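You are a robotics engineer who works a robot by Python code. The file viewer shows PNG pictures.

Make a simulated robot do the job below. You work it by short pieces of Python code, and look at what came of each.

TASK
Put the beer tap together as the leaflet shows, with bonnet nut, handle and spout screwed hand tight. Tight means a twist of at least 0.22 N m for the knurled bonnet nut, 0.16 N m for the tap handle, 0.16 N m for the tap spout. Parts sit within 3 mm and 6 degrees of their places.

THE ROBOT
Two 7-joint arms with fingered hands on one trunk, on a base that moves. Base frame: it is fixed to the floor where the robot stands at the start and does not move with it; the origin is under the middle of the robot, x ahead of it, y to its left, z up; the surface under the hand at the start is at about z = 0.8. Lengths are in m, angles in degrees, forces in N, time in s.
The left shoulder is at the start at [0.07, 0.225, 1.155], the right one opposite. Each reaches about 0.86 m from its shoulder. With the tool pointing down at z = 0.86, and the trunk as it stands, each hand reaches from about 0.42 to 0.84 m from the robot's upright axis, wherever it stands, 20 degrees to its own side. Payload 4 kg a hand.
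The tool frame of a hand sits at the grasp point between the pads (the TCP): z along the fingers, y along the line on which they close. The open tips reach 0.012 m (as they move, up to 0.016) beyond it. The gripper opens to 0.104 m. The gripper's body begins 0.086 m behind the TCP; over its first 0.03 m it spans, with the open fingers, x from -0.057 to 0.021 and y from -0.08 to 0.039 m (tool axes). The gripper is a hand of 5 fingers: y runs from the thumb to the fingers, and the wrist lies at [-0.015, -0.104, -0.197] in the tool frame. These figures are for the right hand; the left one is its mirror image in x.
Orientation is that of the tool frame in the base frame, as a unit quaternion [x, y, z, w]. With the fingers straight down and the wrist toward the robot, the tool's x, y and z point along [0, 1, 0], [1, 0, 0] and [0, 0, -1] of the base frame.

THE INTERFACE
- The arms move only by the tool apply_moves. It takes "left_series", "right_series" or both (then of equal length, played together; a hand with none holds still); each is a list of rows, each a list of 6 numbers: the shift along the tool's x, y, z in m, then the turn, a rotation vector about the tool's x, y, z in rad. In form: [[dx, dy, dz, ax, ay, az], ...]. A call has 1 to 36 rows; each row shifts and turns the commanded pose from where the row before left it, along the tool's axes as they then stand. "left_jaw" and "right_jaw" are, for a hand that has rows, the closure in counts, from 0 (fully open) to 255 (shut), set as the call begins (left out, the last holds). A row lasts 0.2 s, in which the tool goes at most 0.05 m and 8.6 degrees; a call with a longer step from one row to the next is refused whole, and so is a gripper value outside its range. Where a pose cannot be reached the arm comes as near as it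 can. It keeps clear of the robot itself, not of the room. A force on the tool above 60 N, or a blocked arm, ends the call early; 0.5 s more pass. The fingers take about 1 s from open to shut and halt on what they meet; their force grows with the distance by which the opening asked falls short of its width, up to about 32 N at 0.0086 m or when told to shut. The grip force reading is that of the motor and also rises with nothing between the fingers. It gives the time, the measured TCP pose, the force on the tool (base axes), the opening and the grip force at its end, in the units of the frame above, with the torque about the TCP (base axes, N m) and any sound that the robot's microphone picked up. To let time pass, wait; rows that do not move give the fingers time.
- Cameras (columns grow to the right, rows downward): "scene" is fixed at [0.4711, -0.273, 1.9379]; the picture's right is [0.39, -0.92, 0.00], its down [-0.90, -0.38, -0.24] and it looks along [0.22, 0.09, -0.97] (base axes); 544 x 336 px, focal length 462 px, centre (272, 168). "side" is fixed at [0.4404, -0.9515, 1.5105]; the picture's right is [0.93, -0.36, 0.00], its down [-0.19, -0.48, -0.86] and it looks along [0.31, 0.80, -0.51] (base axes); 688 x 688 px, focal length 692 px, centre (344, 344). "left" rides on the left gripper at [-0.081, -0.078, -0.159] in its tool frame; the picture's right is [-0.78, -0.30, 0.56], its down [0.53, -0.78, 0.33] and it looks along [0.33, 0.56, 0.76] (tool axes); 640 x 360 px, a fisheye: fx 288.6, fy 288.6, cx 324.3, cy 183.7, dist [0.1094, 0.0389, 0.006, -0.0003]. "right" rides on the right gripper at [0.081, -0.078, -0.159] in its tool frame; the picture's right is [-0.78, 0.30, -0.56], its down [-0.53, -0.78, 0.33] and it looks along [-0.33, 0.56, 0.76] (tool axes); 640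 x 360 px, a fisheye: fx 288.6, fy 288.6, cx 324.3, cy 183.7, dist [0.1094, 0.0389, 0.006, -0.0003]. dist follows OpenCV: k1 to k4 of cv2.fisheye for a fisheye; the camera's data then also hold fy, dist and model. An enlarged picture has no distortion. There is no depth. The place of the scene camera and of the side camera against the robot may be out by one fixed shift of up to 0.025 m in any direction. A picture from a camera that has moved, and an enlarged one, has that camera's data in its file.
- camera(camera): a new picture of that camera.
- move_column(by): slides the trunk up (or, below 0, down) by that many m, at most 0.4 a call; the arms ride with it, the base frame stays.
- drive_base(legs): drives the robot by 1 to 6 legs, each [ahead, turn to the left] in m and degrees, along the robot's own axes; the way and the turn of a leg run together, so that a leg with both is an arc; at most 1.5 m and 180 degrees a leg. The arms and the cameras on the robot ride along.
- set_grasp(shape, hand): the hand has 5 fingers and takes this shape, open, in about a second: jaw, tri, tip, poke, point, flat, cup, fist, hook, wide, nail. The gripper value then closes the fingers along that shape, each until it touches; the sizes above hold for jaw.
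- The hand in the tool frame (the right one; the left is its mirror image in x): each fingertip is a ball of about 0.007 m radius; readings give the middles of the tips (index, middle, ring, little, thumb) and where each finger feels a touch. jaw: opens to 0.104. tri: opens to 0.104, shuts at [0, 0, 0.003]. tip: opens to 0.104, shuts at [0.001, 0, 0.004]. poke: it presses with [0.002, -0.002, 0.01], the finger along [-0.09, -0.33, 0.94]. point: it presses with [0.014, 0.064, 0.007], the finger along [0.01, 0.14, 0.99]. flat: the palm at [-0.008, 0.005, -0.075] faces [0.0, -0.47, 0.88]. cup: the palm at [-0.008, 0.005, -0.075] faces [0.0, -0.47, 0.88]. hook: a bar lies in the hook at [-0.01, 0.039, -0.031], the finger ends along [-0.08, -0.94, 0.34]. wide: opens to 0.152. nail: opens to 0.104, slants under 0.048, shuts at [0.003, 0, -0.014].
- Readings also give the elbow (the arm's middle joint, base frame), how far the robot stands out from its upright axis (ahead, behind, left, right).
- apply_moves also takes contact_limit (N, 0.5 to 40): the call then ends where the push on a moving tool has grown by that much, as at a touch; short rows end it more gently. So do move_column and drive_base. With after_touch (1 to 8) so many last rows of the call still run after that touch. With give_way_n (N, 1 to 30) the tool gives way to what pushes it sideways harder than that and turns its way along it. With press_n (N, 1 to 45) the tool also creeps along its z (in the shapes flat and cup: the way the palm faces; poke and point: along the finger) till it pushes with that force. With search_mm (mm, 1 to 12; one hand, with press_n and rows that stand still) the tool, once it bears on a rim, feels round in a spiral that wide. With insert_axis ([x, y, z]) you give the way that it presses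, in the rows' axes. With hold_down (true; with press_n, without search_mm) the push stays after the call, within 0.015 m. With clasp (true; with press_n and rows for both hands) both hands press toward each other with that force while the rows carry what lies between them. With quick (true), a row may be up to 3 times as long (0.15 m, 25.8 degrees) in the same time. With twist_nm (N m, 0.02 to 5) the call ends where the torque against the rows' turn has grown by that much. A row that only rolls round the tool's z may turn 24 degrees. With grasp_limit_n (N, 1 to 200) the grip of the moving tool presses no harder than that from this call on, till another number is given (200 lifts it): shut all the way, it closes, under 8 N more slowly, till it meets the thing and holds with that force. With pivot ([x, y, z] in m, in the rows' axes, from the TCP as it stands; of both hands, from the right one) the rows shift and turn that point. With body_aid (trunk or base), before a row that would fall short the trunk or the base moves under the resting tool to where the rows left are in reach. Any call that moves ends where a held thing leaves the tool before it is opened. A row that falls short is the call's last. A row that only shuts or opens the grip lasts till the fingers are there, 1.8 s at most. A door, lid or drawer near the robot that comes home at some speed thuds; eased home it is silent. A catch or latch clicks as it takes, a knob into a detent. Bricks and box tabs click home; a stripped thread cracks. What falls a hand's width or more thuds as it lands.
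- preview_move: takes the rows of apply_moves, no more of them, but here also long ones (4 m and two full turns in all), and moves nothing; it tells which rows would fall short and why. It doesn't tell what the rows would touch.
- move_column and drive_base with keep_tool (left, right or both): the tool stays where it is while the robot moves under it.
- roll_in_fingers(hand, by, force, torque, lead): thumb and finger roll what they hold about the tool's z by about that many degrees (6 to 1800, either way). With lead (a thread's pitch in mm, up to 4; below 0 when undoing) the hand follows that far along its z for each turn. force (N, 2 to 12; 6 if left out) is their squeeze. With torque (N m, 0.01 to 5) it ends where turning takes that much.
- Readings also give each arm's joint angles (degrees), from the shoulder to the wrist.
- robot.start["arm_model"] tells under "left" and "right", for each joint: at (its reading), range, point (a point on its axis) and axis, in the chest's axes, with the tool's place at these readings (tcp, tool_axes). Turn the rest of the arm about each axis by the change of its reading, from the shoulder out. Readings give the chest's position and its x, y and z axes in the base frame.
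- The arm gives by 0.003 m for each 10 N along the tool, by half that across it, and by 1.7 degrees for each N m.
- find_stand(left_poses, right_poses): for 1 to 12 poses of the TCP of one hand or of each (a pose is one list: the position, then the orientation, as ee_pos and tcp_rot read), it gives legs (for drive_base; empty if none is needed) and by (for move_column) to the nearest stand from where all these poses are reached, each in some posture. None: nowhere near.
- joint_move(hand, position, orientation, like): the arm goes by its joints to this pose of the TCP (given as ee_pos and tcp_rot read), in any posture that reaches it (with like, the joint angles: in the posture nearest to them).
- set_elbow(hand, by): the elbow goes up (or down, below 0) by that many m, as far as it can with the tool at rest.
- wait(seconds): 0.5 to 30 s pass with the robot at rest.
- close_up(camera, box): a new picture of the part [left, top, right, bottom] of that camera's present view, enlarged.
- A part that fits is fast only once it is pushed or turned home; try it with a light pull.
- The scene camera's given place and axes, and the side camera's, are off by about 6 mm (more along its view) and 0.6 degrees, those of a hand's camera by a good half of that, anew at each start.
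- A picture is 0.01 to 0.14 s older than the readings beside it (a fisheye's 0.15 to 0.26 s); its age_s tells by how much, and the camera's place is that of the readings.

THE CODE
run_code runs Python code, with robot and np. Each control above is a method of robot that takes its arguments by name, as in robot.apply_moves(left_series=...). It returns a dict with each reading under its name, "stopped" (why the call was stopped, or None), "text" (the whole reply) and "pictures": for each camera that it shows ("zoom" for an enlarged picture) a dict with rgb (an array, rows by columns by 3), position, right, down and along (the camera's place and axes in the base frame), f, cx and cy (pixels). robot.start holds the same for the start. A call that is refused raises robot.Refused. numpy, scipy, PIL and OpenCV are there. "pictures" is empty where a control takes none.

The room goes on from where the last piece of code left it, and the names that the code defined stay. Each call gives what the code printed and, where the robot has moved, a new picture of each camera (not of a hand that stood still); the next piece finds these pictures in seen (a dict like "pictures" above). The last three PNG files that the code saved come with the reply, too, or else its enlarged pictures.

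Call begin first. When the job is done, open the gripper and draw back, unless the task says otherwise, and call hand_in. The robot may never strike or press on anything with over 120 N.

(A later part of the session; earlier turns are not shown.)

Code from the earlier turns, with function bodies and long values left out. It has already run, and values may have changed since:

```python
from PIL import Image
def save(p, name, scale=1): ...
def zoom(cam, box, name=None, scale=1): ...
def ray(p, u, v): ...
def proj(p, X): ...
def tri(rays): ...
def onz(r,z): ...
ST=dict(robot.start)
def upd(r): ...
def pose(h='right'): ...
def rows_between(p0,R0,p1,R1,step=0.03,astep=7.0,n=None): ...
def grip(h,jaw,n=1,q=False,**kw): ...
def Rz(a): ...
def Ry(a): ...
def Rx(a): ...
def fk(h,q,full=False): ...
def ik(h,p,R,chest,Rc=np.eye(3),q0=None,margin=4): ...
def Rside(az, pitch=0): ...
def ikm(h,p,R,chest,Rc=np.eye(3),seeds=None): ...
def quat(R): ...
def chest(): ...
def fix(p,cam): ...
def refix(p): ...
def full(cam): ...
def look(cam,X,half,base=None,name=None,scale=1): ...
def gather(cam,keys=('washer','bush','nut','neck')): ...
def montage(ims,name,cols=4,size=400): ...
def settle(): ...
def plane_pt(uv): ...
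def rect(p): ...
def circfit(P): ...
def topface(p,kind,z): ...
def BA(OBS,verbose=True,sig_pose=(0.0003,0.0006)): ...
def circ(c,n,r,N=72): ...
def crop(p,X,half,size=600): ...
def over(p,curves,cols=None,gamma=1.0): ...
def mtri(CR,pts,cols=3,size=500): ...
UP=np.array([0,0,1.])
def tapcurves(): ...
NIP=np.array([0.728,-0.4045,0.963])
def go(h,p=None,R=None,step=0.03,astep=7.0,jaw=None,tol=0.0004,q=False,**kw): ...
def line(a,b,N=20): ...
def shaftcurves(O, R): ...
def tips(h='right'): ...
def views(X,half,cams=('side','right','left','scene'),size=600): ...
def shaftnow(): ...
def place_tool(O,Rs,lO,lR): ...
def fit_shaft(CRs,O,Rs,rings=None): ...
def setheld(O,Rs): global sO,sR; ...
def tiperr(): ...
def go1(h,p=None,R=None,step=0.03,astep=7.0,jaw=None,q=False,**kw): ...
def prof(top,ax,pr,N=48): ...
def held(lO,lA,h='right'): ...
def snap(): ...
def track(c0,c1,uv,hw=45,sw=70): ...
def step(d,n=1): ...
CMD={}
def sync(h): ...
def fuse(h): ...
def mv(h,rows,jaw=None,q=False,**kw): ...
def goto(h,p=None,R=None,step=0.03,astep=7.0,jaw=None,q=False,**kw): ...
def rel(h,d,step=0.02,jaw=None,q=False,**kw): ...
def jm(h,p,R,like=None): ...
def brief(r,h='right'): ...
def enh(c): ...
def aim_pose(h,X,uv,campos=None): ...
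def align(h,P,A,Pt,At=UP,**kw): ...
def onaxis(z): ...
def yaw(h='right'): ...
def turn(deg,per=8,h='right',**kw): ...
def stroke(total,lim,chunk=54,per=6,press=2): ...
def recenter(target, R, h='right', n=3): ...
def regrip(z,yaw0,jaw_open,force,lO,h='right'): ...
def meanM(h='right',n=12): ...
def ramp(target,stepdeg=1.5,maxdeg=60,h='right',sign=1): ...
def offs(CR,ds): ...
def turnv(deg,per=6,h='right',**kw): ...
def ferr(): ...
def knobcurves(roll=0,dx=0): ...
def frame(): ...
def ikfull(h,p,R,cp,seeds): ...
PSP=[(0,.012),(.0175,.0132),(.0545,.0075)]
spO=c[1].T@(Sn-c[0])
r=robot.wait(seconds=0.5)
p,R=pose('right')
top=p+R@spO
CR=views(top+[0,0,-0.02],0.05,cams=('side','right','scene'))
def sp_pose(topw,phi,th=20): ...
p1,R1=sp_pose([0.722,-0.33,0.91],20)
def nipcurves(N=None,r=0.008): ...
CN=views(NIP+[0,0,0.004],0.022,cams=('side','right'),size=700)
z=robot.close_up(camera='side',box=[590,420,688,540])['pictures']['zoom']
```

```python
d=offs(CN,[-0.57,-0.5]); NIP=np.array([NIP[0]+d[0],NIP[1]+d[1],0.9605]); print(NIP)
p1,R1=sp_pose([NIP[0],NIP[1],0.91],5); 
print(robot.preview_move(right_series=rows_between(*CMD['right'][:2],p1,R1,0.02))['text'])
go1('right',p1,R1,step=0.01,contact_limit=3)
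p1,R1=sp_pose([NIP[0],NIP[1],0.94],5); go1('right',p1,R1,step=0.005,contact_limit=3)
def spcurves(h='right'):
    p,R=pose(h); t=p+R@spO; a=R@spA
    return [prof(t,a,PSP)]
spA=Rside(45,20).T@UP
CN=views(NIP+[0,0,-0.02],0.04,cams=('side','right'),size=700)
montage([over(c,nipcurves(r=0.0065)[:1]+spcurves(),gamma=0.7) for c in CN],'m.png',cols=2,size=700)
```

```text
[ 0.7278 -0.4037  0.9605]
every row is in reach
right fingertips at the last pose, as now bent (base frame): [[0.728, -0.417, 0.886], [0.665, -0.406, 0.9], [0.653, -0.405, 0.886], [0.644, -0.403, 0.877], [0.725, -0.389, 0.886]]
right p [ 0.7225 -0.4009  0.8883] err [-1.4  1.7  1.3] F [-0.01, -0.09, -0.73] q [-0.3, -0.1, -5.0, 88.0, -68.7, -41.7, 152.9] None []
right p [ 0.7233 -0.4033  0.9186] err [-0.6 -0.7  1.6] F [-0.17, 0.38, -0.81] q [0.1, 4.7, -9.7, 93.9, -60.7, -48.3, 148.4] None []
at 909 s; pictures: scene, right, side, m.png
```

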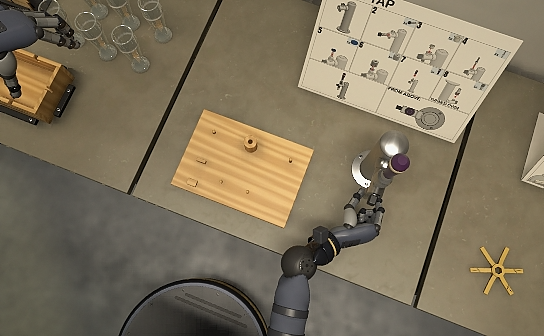

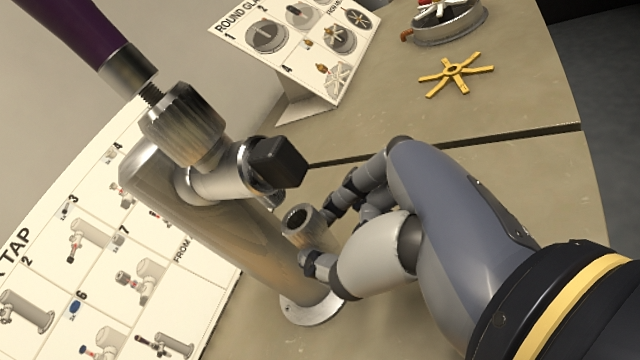

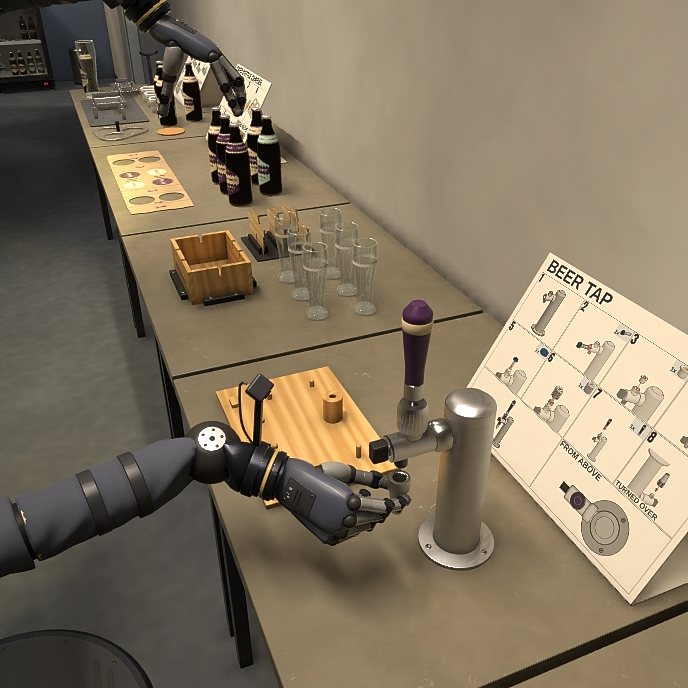

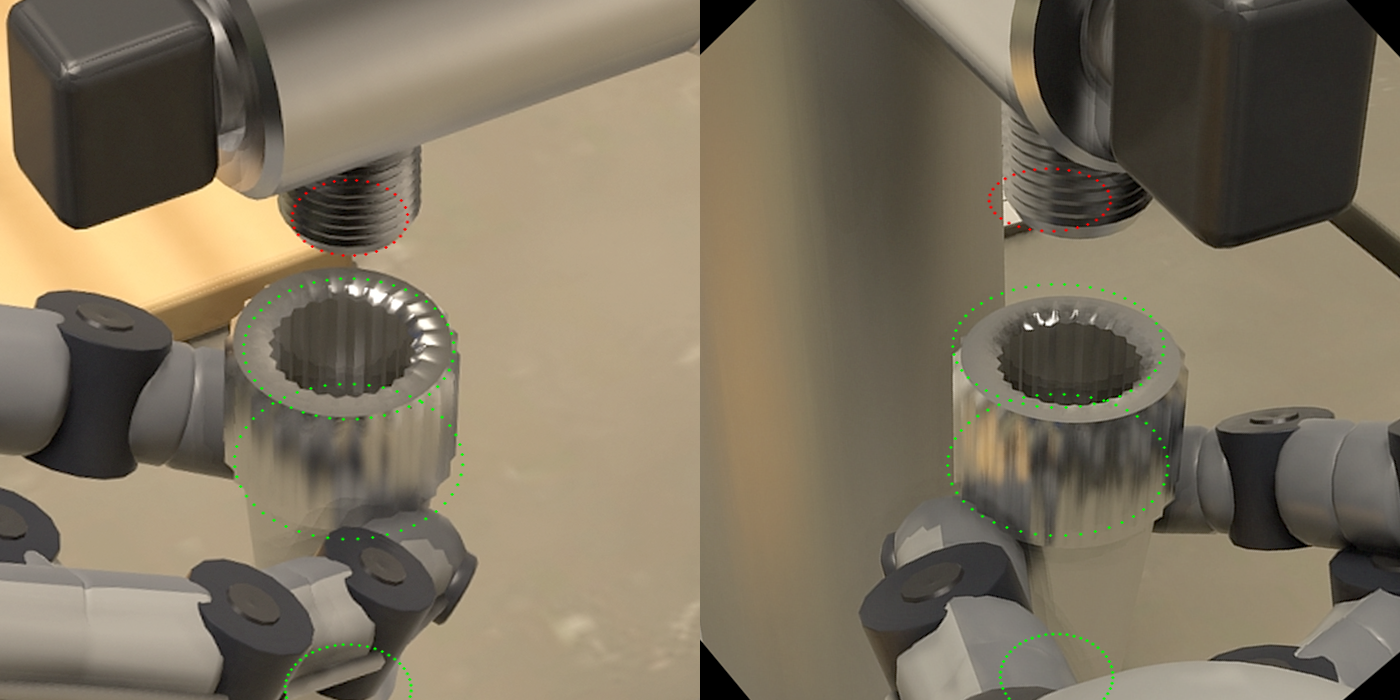

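```python
d=offs(CN,[0.86,0.8]); print(d*1000, CMD['right'][0], pose('right')[0])
go1('right',CMD['right'][0]+[d[0],d[1],0.015],None,step=0.004,contact_limit=3)
CN=views(NIP+[0,0,-0.008],0.025,cams=('side','right'),size=700)
montage([over(c,nipcurves(r=0.0065)[:1]+spcurves(),gamma=0.7) for c in CN],'m.png',cols=2,size=700)
print(pose('right')[0]+pose('right')[1]@spO)
```

```text
[ 0.4075 -1.0923] [ 0.7238 -0.4027  0.9173] [ 0.7233 -0.4033  0.9186]
right p [ 0.7231 -0.4046  0.9337] err [-1.1 -0.8  1.4] F [-0.42, -0.06, -0.99] q [0.6, 7.5, -12.1, 96.6, -57.3, -52.0, 147.2] None []
[ 0.727  -0.4058  0.9567]
at 911 s; pictures: scene, right, side, m.png
```

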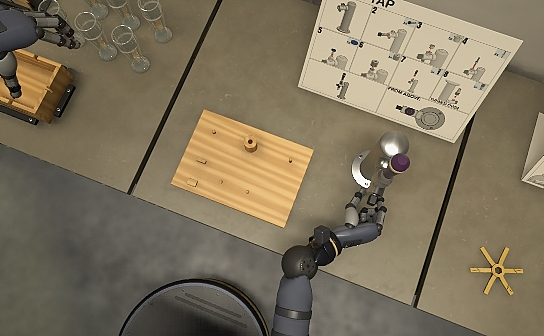

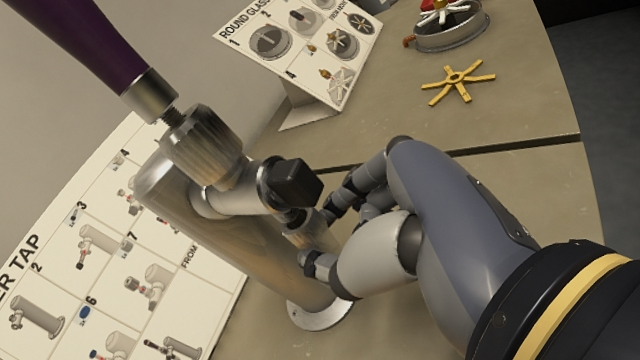

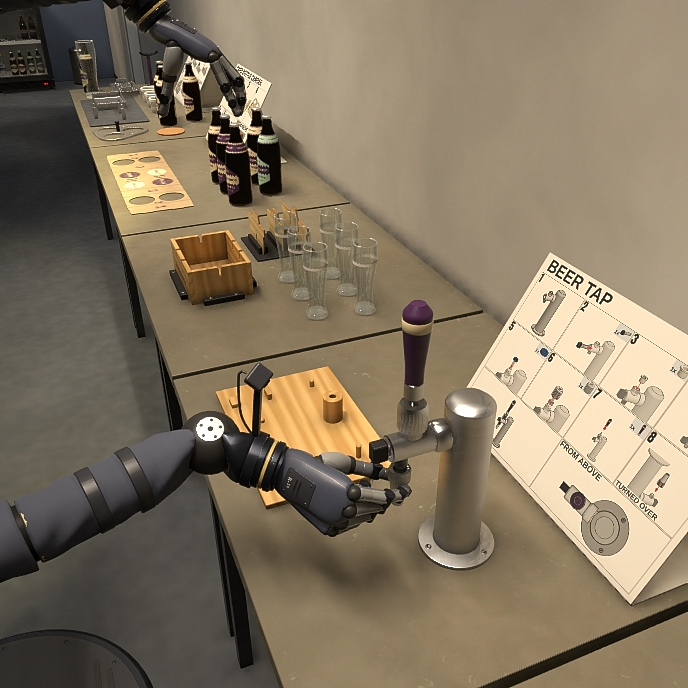

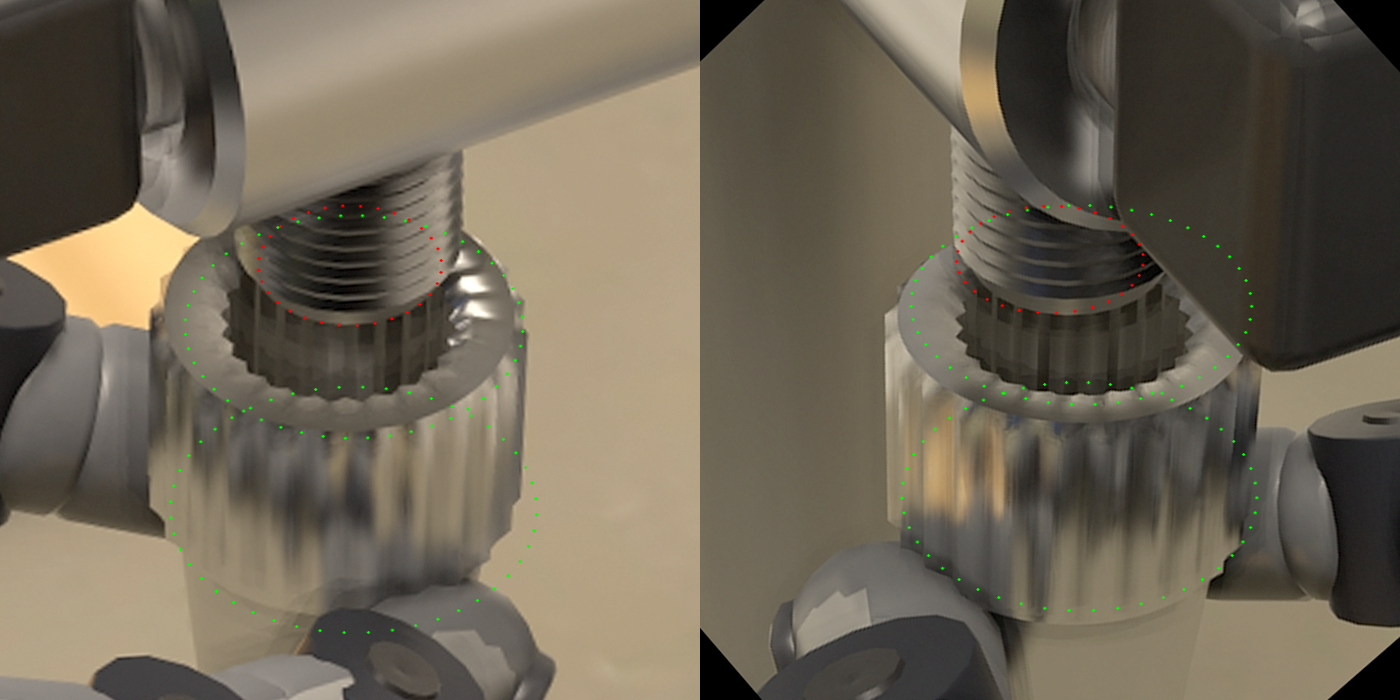

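```python
d=offs(CN,[0.64,-0.7]); print(d*1000, CMD['right'][0], pose('right')[0])
go1('right',CMD['right'][0]+[d[0],d[1],0.002],None,step=0.002,contact_limit=3)
r=go1('right',CMD['right'][0]+[0,0,0.008],None,step=0.001,contact_limit=2.5)
print(r['text'][:600])
CN=views(NIP+[0,0,-0.008],0.025,cams=('side','right'),size=700)
montage([over(c,nipcurves(r=0.0065)[:1]+spcurves(),gamma=0.7) for c in CN],'m.png',cols=2,size=700)
print(pose('right')[0]+pose('right')[1]@spO, ST['right_mean force'])
```

```text
[0.8921 0.3391] [ 0.724  -0.404   0.9324] [ 0.7231 -0.4046  0.9337]
right p [ 0.7234 -0.404   0.935 ] err [-1.4 -0.4  0.6] F [0.05, 0.4, -0.81] q [0.8, 7.6, -12.0, 96.7, -57.1, -52.0, 146.9] None []
right p [ 0.724  -0.4039  0.9426] err [-0.6 -0.2  0. ] F [0.43, -1.04, -0.64] q [1.5, 10.5, -14.9, 98.0, -54.8, -55.4, 147.6] None []
clock: 914.3
left_ee_pos: [0.6403, 0.1805, 1.2502]
left_tcp_rot: [0.819, 0.574, 0.001, 0.0]
left_contact_force: [-0.9, 0.2, 0.2]
left_moment: [-0.01, -0.01, 0.0]
left_grip_width: 0.1038
left_grip_force: 0.0
left_shape: jaw
left_fingertips: [[-0.0057, 0.0588, 0.002], [0.011, 0.0596, 0.0027], [0.0282, 0.0606, 0.0004], [0.0423, 0.0575, -0.0198], [-0.0003, -0.0593, 0.0021]]
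left_joint angles: [137.4, 66.8, -121.5, 108.7, -81.2, 61.6, -160.6]
left_elbow: [0.2905, 0.4018, 1.4035]
right_ee_pos: [0.724, -0.404, 0.9427]
right_tcp_rot: [0.819, 0.034, 0.573, -0.025]
right_contact_force: [0.6, -0.7, -1.1]
[ 0.7279 -0.4051  0.9656] [0.43, -1.04, -0.64]
at 915 s; pictures: scene, right, side, m.png
```

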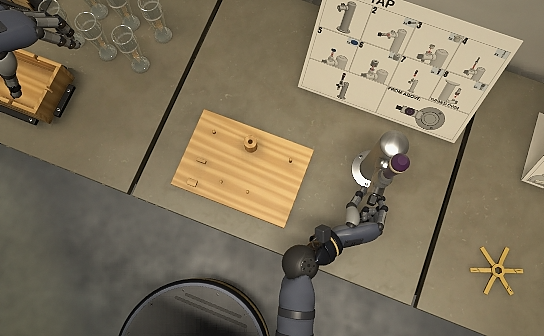

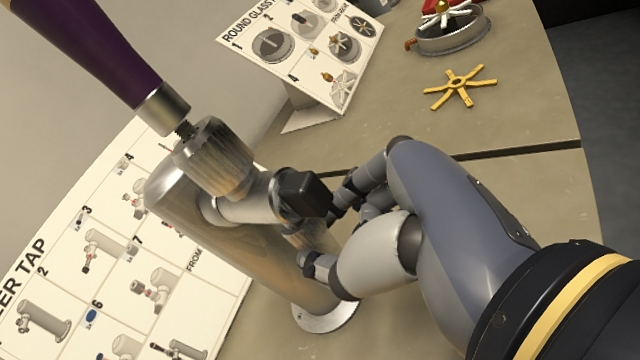

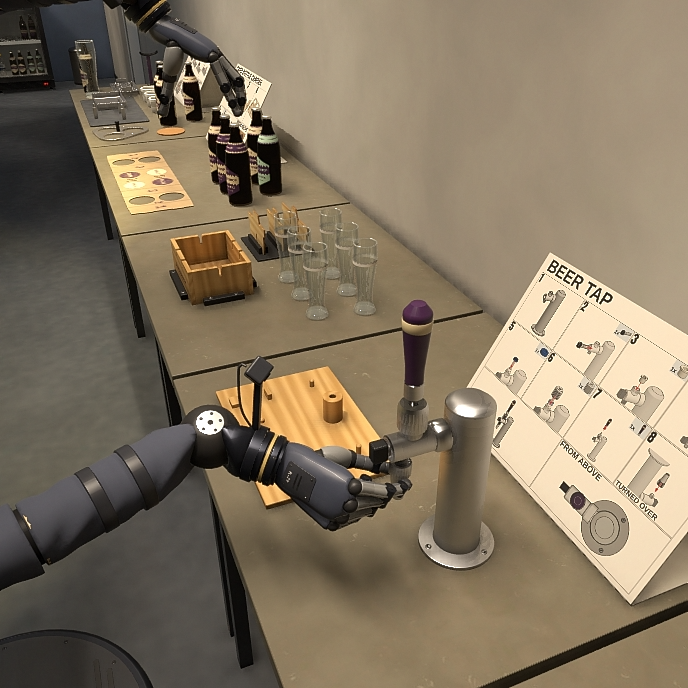

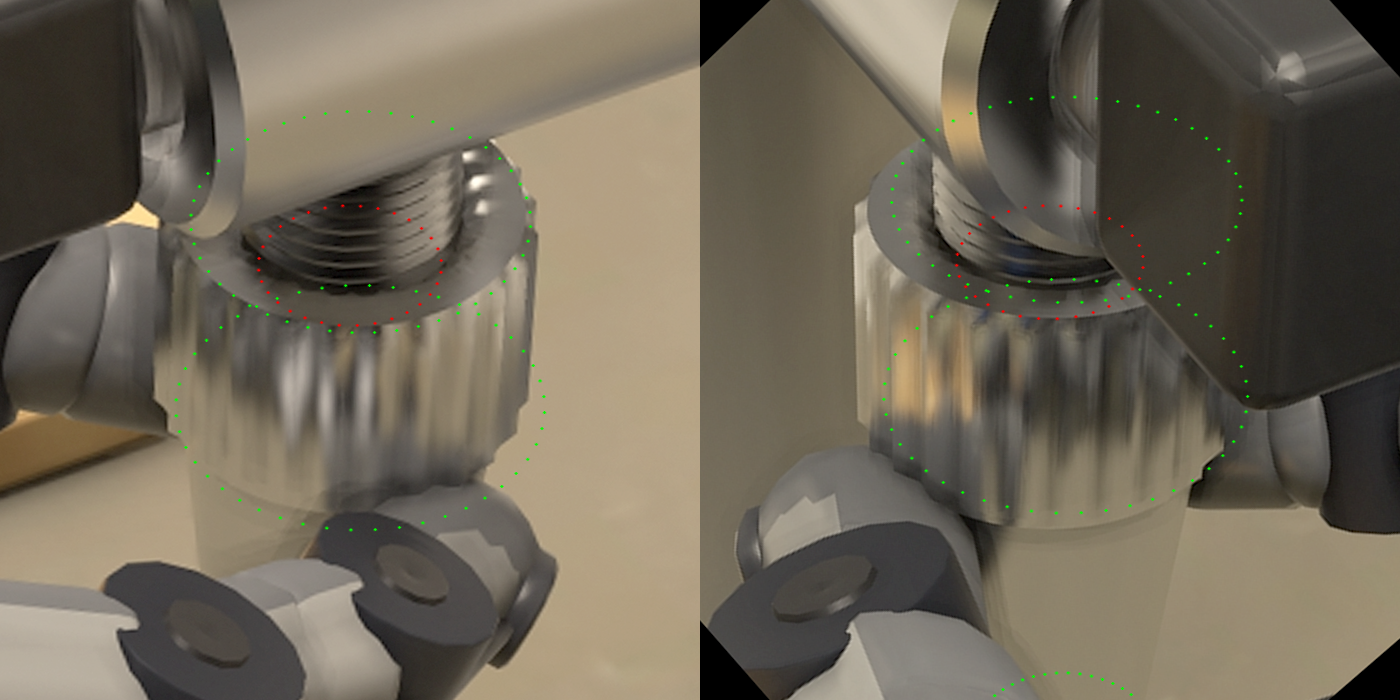

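```python
for i in range(8):
    r=rel('right',[0,0,0.0007],step=0.001,q=True); settle()
    print(pose('right')[0]+pose('right')[1]@spO, ST['right_mean force'],ST['right_moment'],[l for l in r['text'].split('\n') if 'sound' in l or 'heard' in l])
    if ST['right_mean force'][2]<-2.5 or np.linalg.norm(ST['right_mean force'][:2])>3: break
CN=views(NIP+[0,0,-0.015],0.04,cams=('side','right'),size=700)
montage([over(c,nipcurves(r=0.0065)[:1]+spcurves(),gamma=0.7) for c in CN],'m.png',cols=2,size=700)
```

```text
[ 0.7274 -0.405   0.9668] [0.13, -1.7, -1.03] [0.02, 0.05, 0.0] []
[ 0.7272 -0.4062  0.9677] [0.59, -2.38, 0.07] [-0.04, -0.02, -0.03] []
[ 0.7272 -0.4062  0.968 ] [0.47, -2.2, -0.94] [-0.02, 0.0, -0.01] []
[ 0.7272 -0.4061  0.9681] [0.55, -2.85, -0.59] [0.01, -0.01, -0.03] []
[ 0.7272 -0.4061  0.9682] [0.98, -2.71, -1.45] [-0.01, 0.03, -0.01] []
[ 0.7286 -0.4045  0.9691] [-0.64, -2.82, -2.21] [0.01, -0.01, -0.04] []
[ 0.7285 -0.4045  0.9692] [0.27, -2.74, -2.77] [0.0, -0.01, -0.03] []
at 921 s; pictures: scene, side, m.png
```

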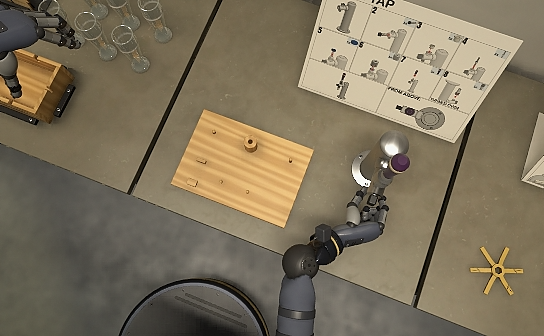

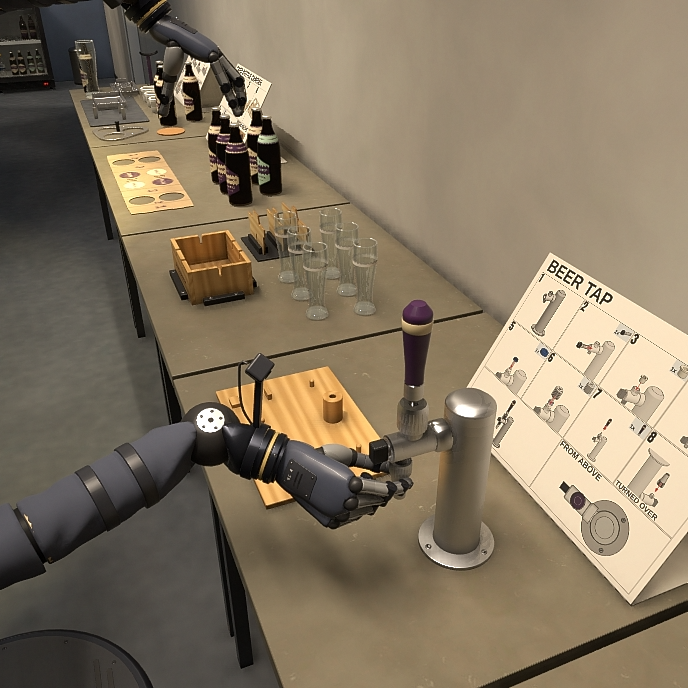

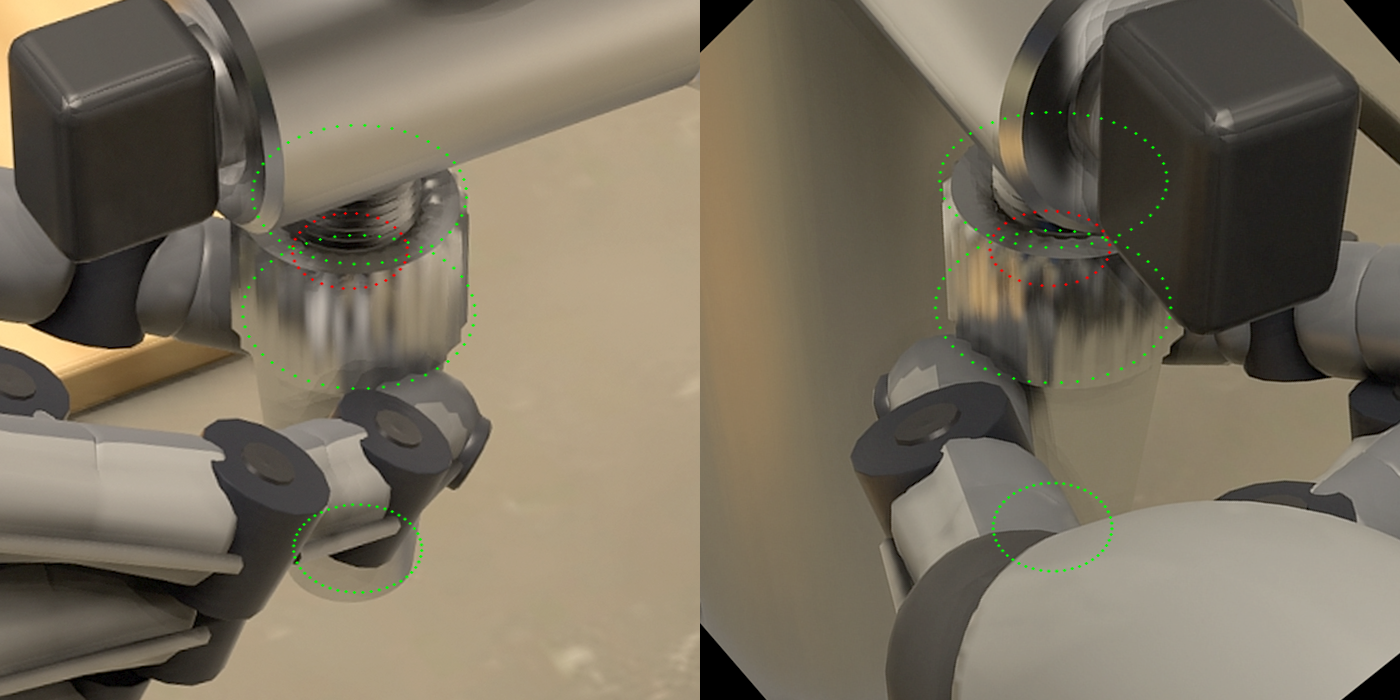

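```python
def phi(h='right'):
    R=pose(h)[1]; return np.degrees(np.arctan2(R[1,2],R[0,2]))
def sturn(deg,per=5,h='right',piv=None,**kw):
    n=int(np.ceil(abs(deg)/per)); a=CMD[h][1].T@[0,0,1.]
    if 'press_n' in kw: kw['insert_axis']=a.tolist()
    pv=spO if piv is None else np.array(piv)
    r=upd(robot.apply_moves(right_series=[[0,0,0]+[float(x) for x in a*np.radians(deg/n)]]*n,pivot=[float(x) for x in pv],**kw)); sync(h)
    ex=[l for l in r['text'].split('\n') if any(w in l for w in ('reach','sound','heard','crack','click'))]
    p,R=pose(h)
    print(f"phi {phi(h):.1f} top {p+R@spO} F {ST[h+'_contact_force']} M {ST[h+'_moment']} gf {ST[h+'_grip_force']} w {ST[h+'_grip_width']} q {ST[h+'_joint angles']}",r['stopped'],ex); return r
rel('right',[0,-0.0005,0],q=True); settle(); print(ST['right_mean force'])
p0,R0=CMD['right'][:2]; t0=p0+R0@spO
rows=[];pp,RR=p0,R0
for i in range(1,16):
    Ri=Rz(5*i)@R0; pi=t0-Ri@spO; rows+=rows_between(pp,RR,pi,Ri,n=1); pp,RR=pi,Ri
print(robot.preview_move(right_series=rows)['text'])
r=sturn(20,per=4,press_n=3,twist_nm=0.12)
if not r['stopped']: r=sturn(20,per=4,press_n=3,twist_nm=0.12)
CN=views(NIP+[0,0,-0.01],0.06,cams=('side','right'),size=700)
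montage([over(c,[],gamma=0.7) for c in CN],'m.png',cols=2,size=700)
```

```text
[-0.65, -0.61, -4.22]
every row is in reach
right fingertips at the last pose, as now bent (base frame): [[0.741, -0.408, 0.947], [0.714, -0.465, 0.961], [0.71, -0.476, 0.947], [0.707, -0.485, 0.937], [0.712, -0.403, 0.946]]
phi 24.8 top [ 0.7289 -0.4042  0.9688] F [0.0, -0.8, -4.3] M [0.02, -0.02, -0.01] gf 14.1 w 0.0158 q [-1.6, 25.3, -14.9, 101.6, -35.4, -37.9, 140.9] None []
phi 44.7 top [ 0.7293 -0.4057  0.9686] F [-1.1, 0.1, -3.3] M [-0.03, 0.01, -0.01] gf 14.4 w 0.0152 q [1.1, 41.9, -20.5, 96.8, -18.7, -17.1, 138.8] None []
at 925 s; pictures: scene, right, side, m.png
```

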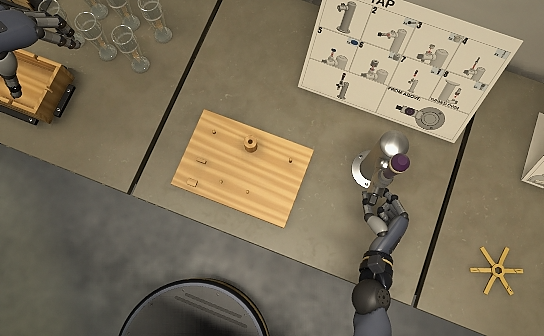

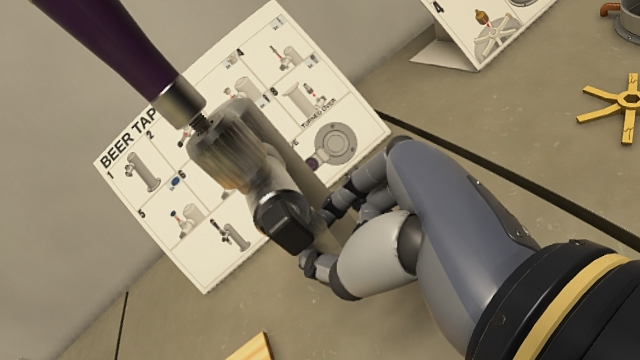

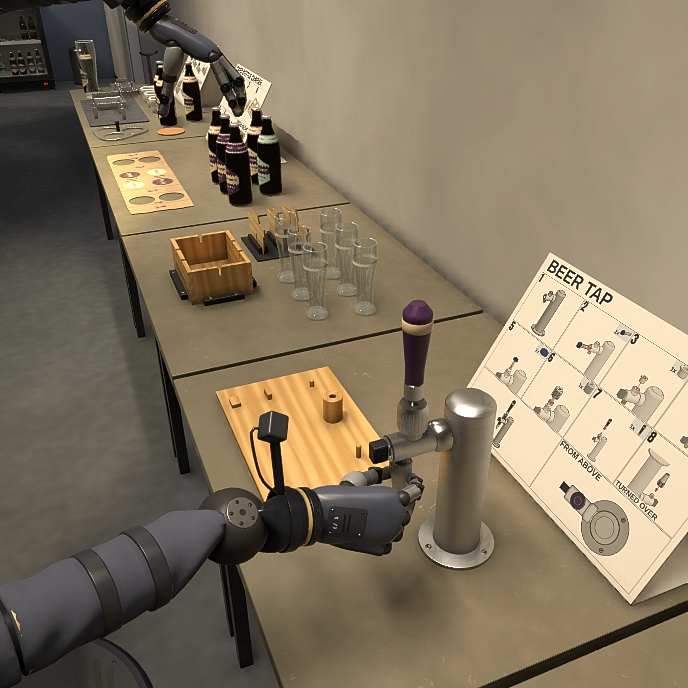

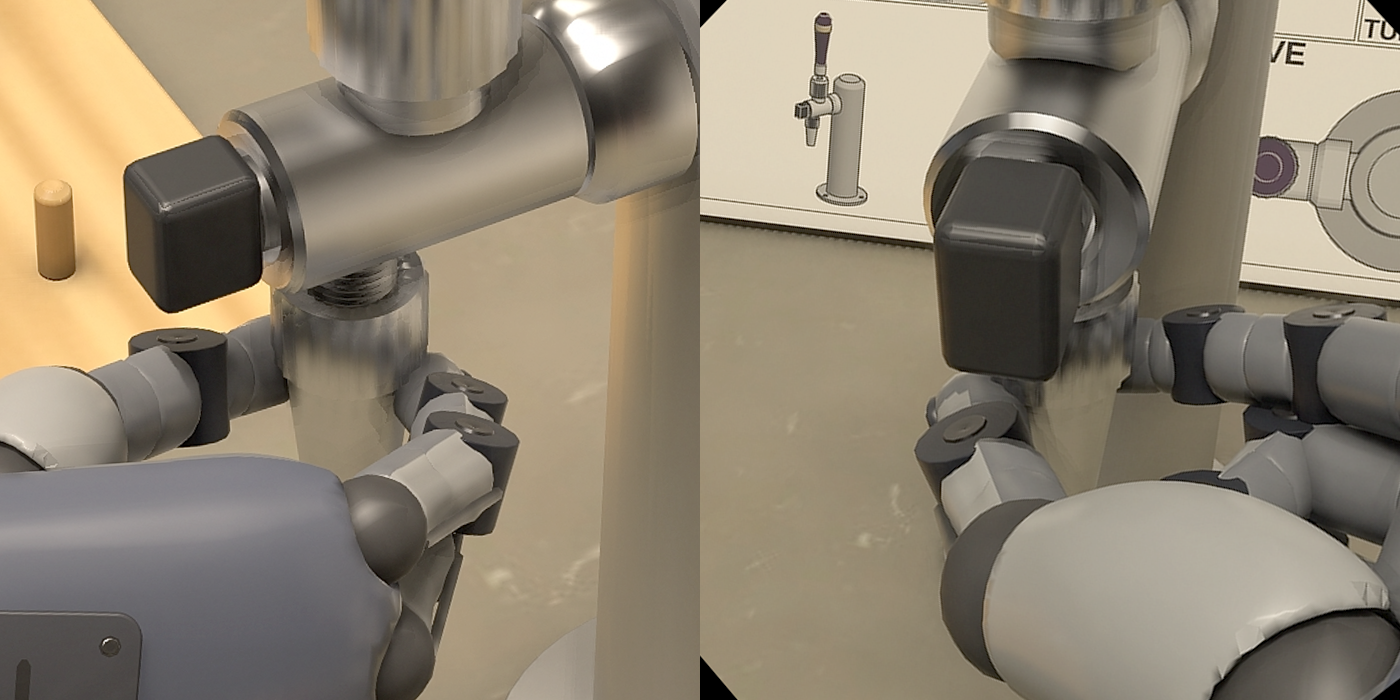

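```python
r=sturn(20,per=4,press_n=3,twist_nm=0.12)
if not r['stopped']: r=sturn(16,per=4,press_n=3,twist_nm=0.12)
settle(); print(ST['right_mean force'],ST['right_fingertips'],ST['right_touch'])
CN=views(NIP+[0,0,-0.01],0.06,cams=('side','right','scene'),size=700)
montage([over(c,[],gamma=0.7) for c in CN],'m.png',cols=2,size=700)
```

```text
phi 64.8 top [ 0.7293 -0.4041  0.9687] F [-1.8, 0.6, -2.9] M [-0.01, -0.01, -0.03] gf 13.7 w 0.0144 q [14.8, 54.4, -37.7, 84.4, -10.1, 8.6, 140.7] None []
phi 80.8 top [ 0.7298 -0.4047  0.969 ] F [-1.7, -0.3, -2.9] M [-0.01, 0.0, -0.01] gf 14.3 w 0.0143 q [29.7, 55.0, -51.9, 69.5, -14.6, 31.4, 146.1] None []
[-0.81, 0.79, -3.17] [[0.0, 0.0146, 0.0041], [-0.0076, -0.002, -0.0587], [-0.0245, -0.0033, -0.0649], [-0.037, -0.0063, -0.0705], [0.0002, -0.0156, 0.003]] [[0.0012, 0.0105, 0.0044], None, None, None, [0.0008, -0.0103, 0.003]]
at 928 s; pictures: scene, right, side, m.png
```

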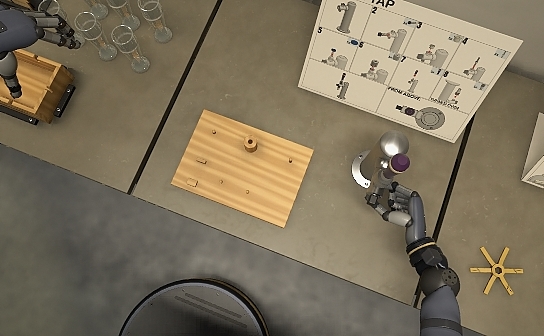

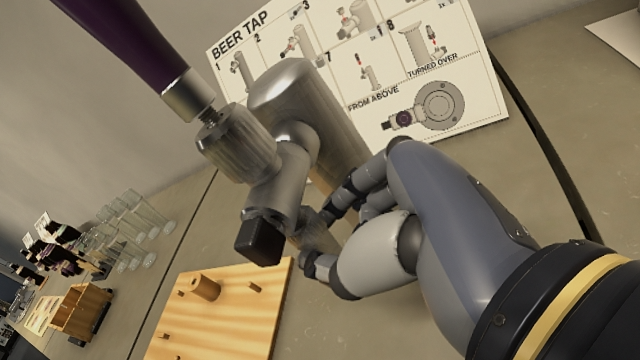

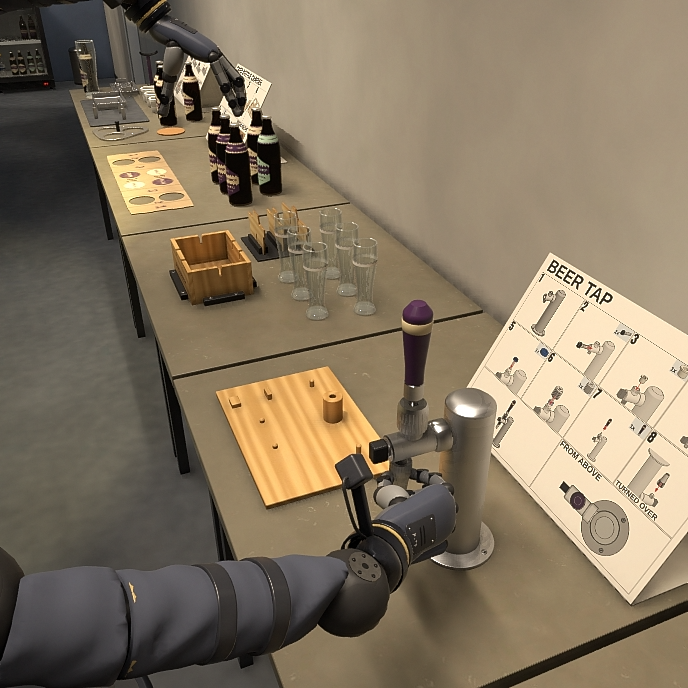

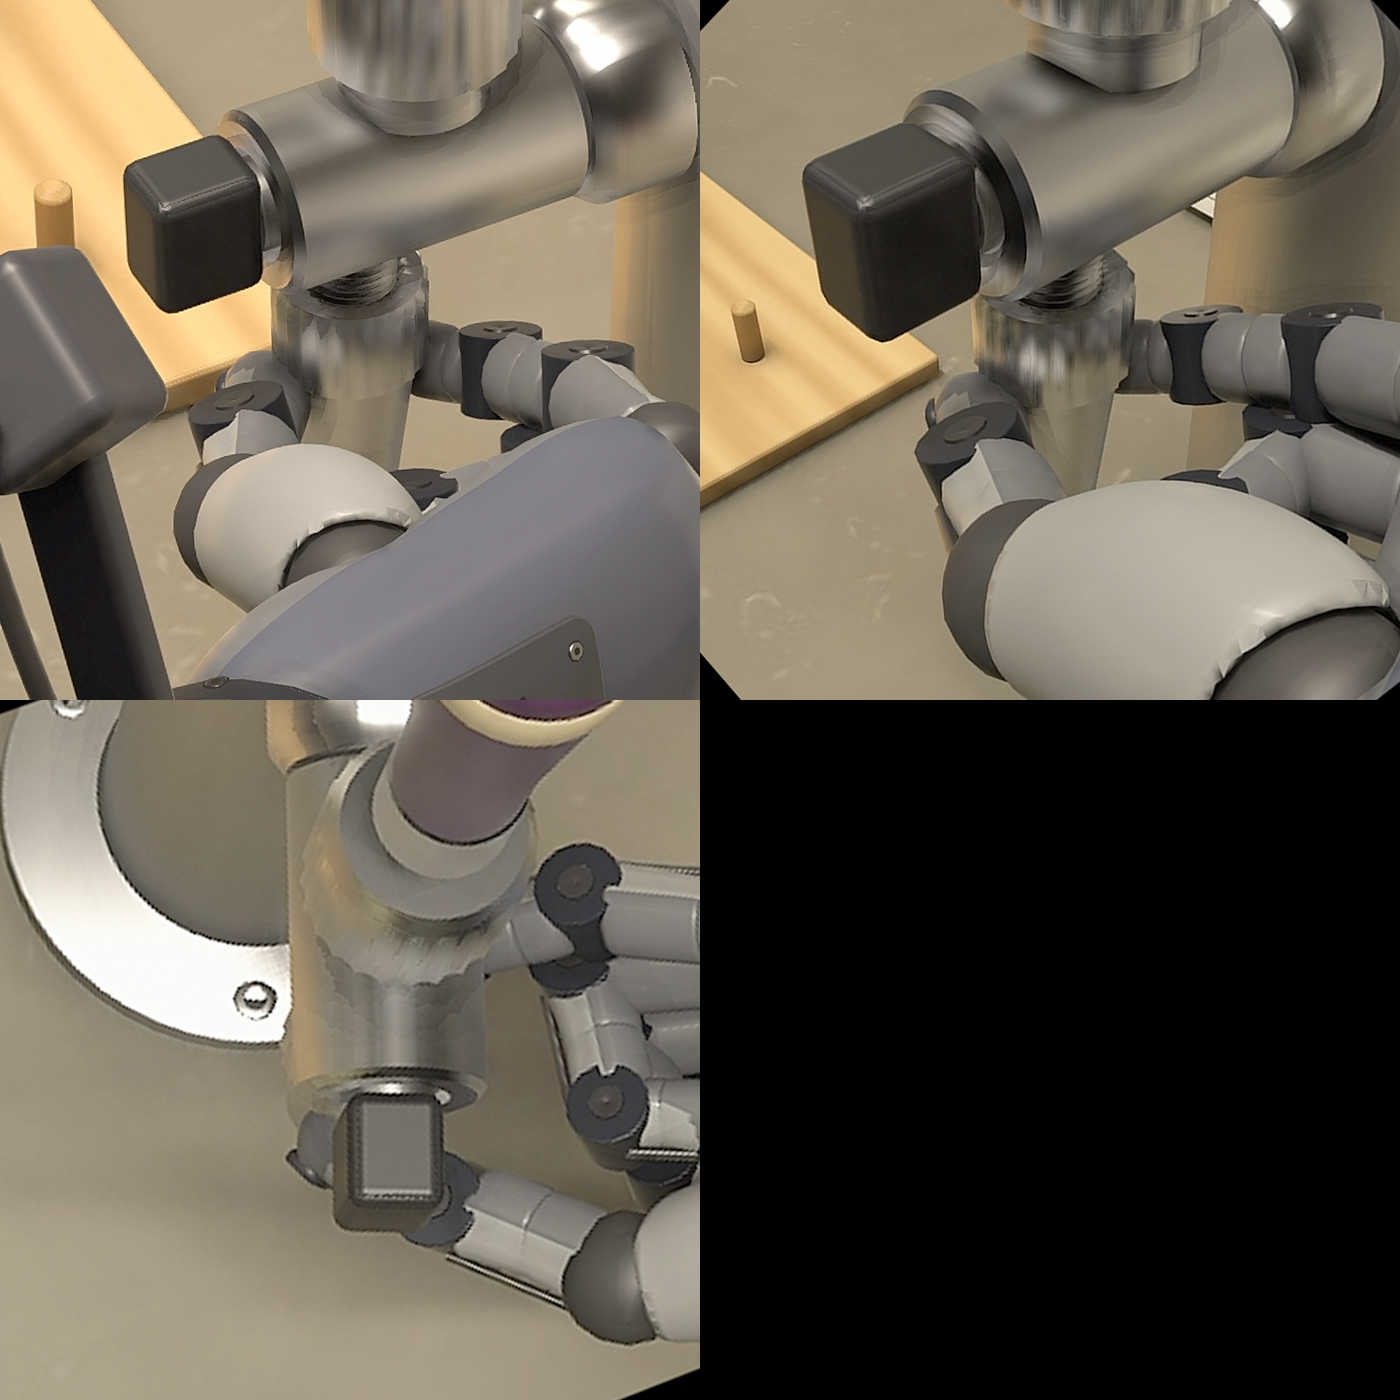

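```python
def spimg(half=0.025): 
    return views(NIP+[0,0,-0.002],half,cams=('side',),size=500)[0]
ims=[spimg()]
for i in range(8):
    r=rel('right',[0,0,-0.0005],step=0.001,q=True); settle()
    print(pose('right')[0]+pose('right')[1]@spO, ST['right_mean force'],ST['right_grip_width'])
    if ST['right_mean force'][2]>1.5: break
ims.append(spimg())
montage([over(c,[],gamma=0.7) for c in ims],'m.png',cols=2,size=600)
```

```text
[ 0.7297 -0.4046  0.969 ] [-0.86, 0.52, -3.32] 0.0143
[ 0.7298 -0.4048  0.9687] [-1.41, 1.4, -2.02] 0.0143
[ 0.7297 -0.4047  0.9685] [-1.3, 0.79, -1.35] 0.0143
[ 0.7297 -0.4047  0.9685] [-1.44, 0.47, -0.59] 0.0143
[ 0.7281 -0.4048  0.9672] [1.53, 0.65, 1.49] 0.0144
[ 0.7281 -0.4048  0.9671] [1.22, 0.5, 2.67] 0.0144
at 933 s; pictures: scene, side, m.png
```

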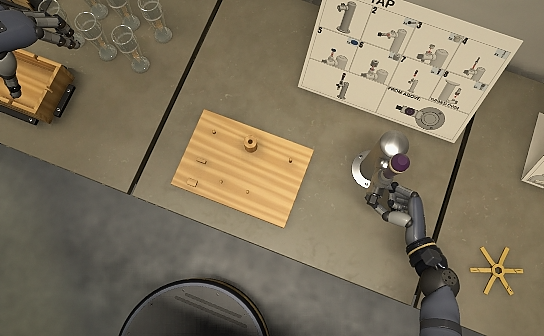

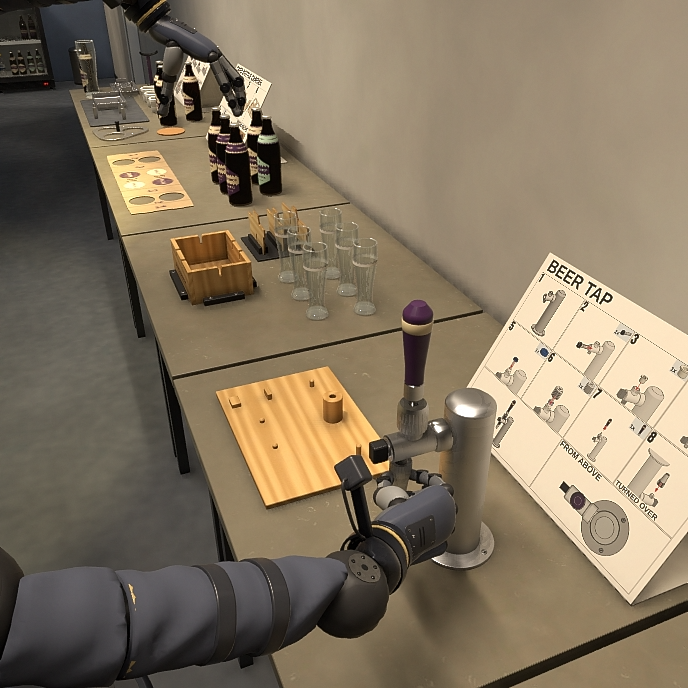

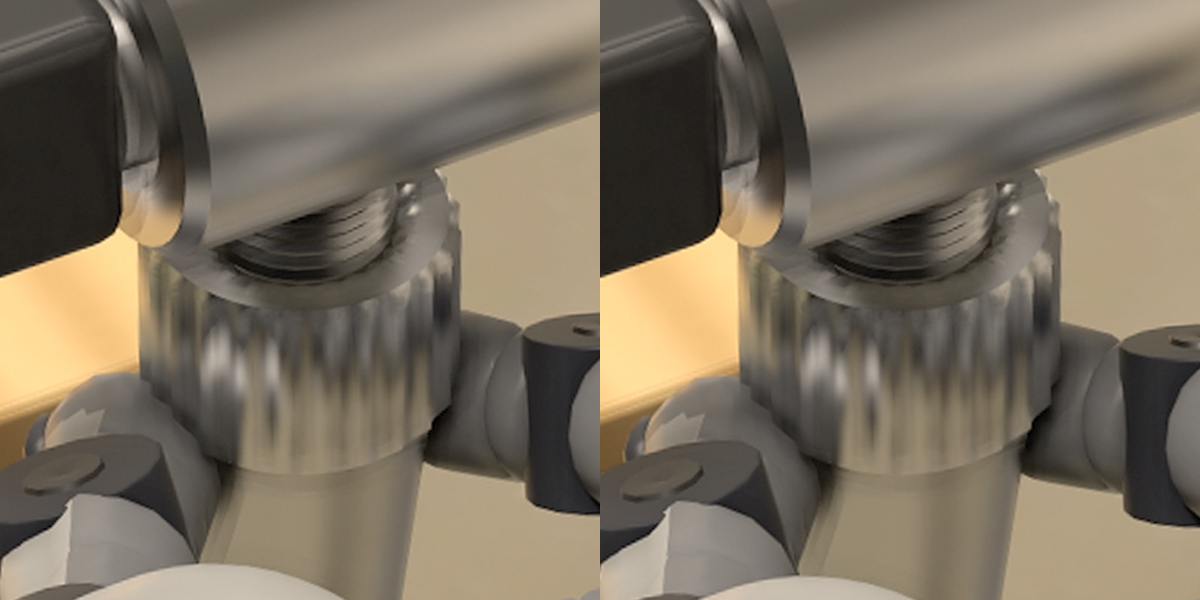

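```python
rel('right',[0.0006,0,0.001],q=True); settle(); print(ST['right_mean force'])
grip('right',193,n=3); settle(); print(ST['right_mean force'],ST['right_fingertips'],ST['right_touch'])
ims.append(spimg())
robot.wait(seconds=1.5)
ims.append(spimg())
montage([over(c,[],gamma=0.7) for c in ims[1:]],'m.png',cols=3,size=500)
```

```text
[-1.51, 1.19, -0.55]
t=935.8 right p=[ 0.7269 -0.4085  0.9454] F=[-0.59, 0.47, -0.2] M=[0.0, 0.04, 0.0] w=0.0247 gf=0.0 stop=None 
[0.0, 0.53, 0.37] [[0.0007, 0.02, 0.004], [-0.0078, -0.0036, -0.0468], [-0.0245, -0.0071, -0.0553], [-0.0355, -0.0076, -0.0616], [-0.0002, -0.0204, 0.0025]] [[0.0006, 0.0096, 0.0043], None, None, None, [0.0006, -0.0113, 0.0039]]
at 938 s; pictures: scene, right, side, m.png
```

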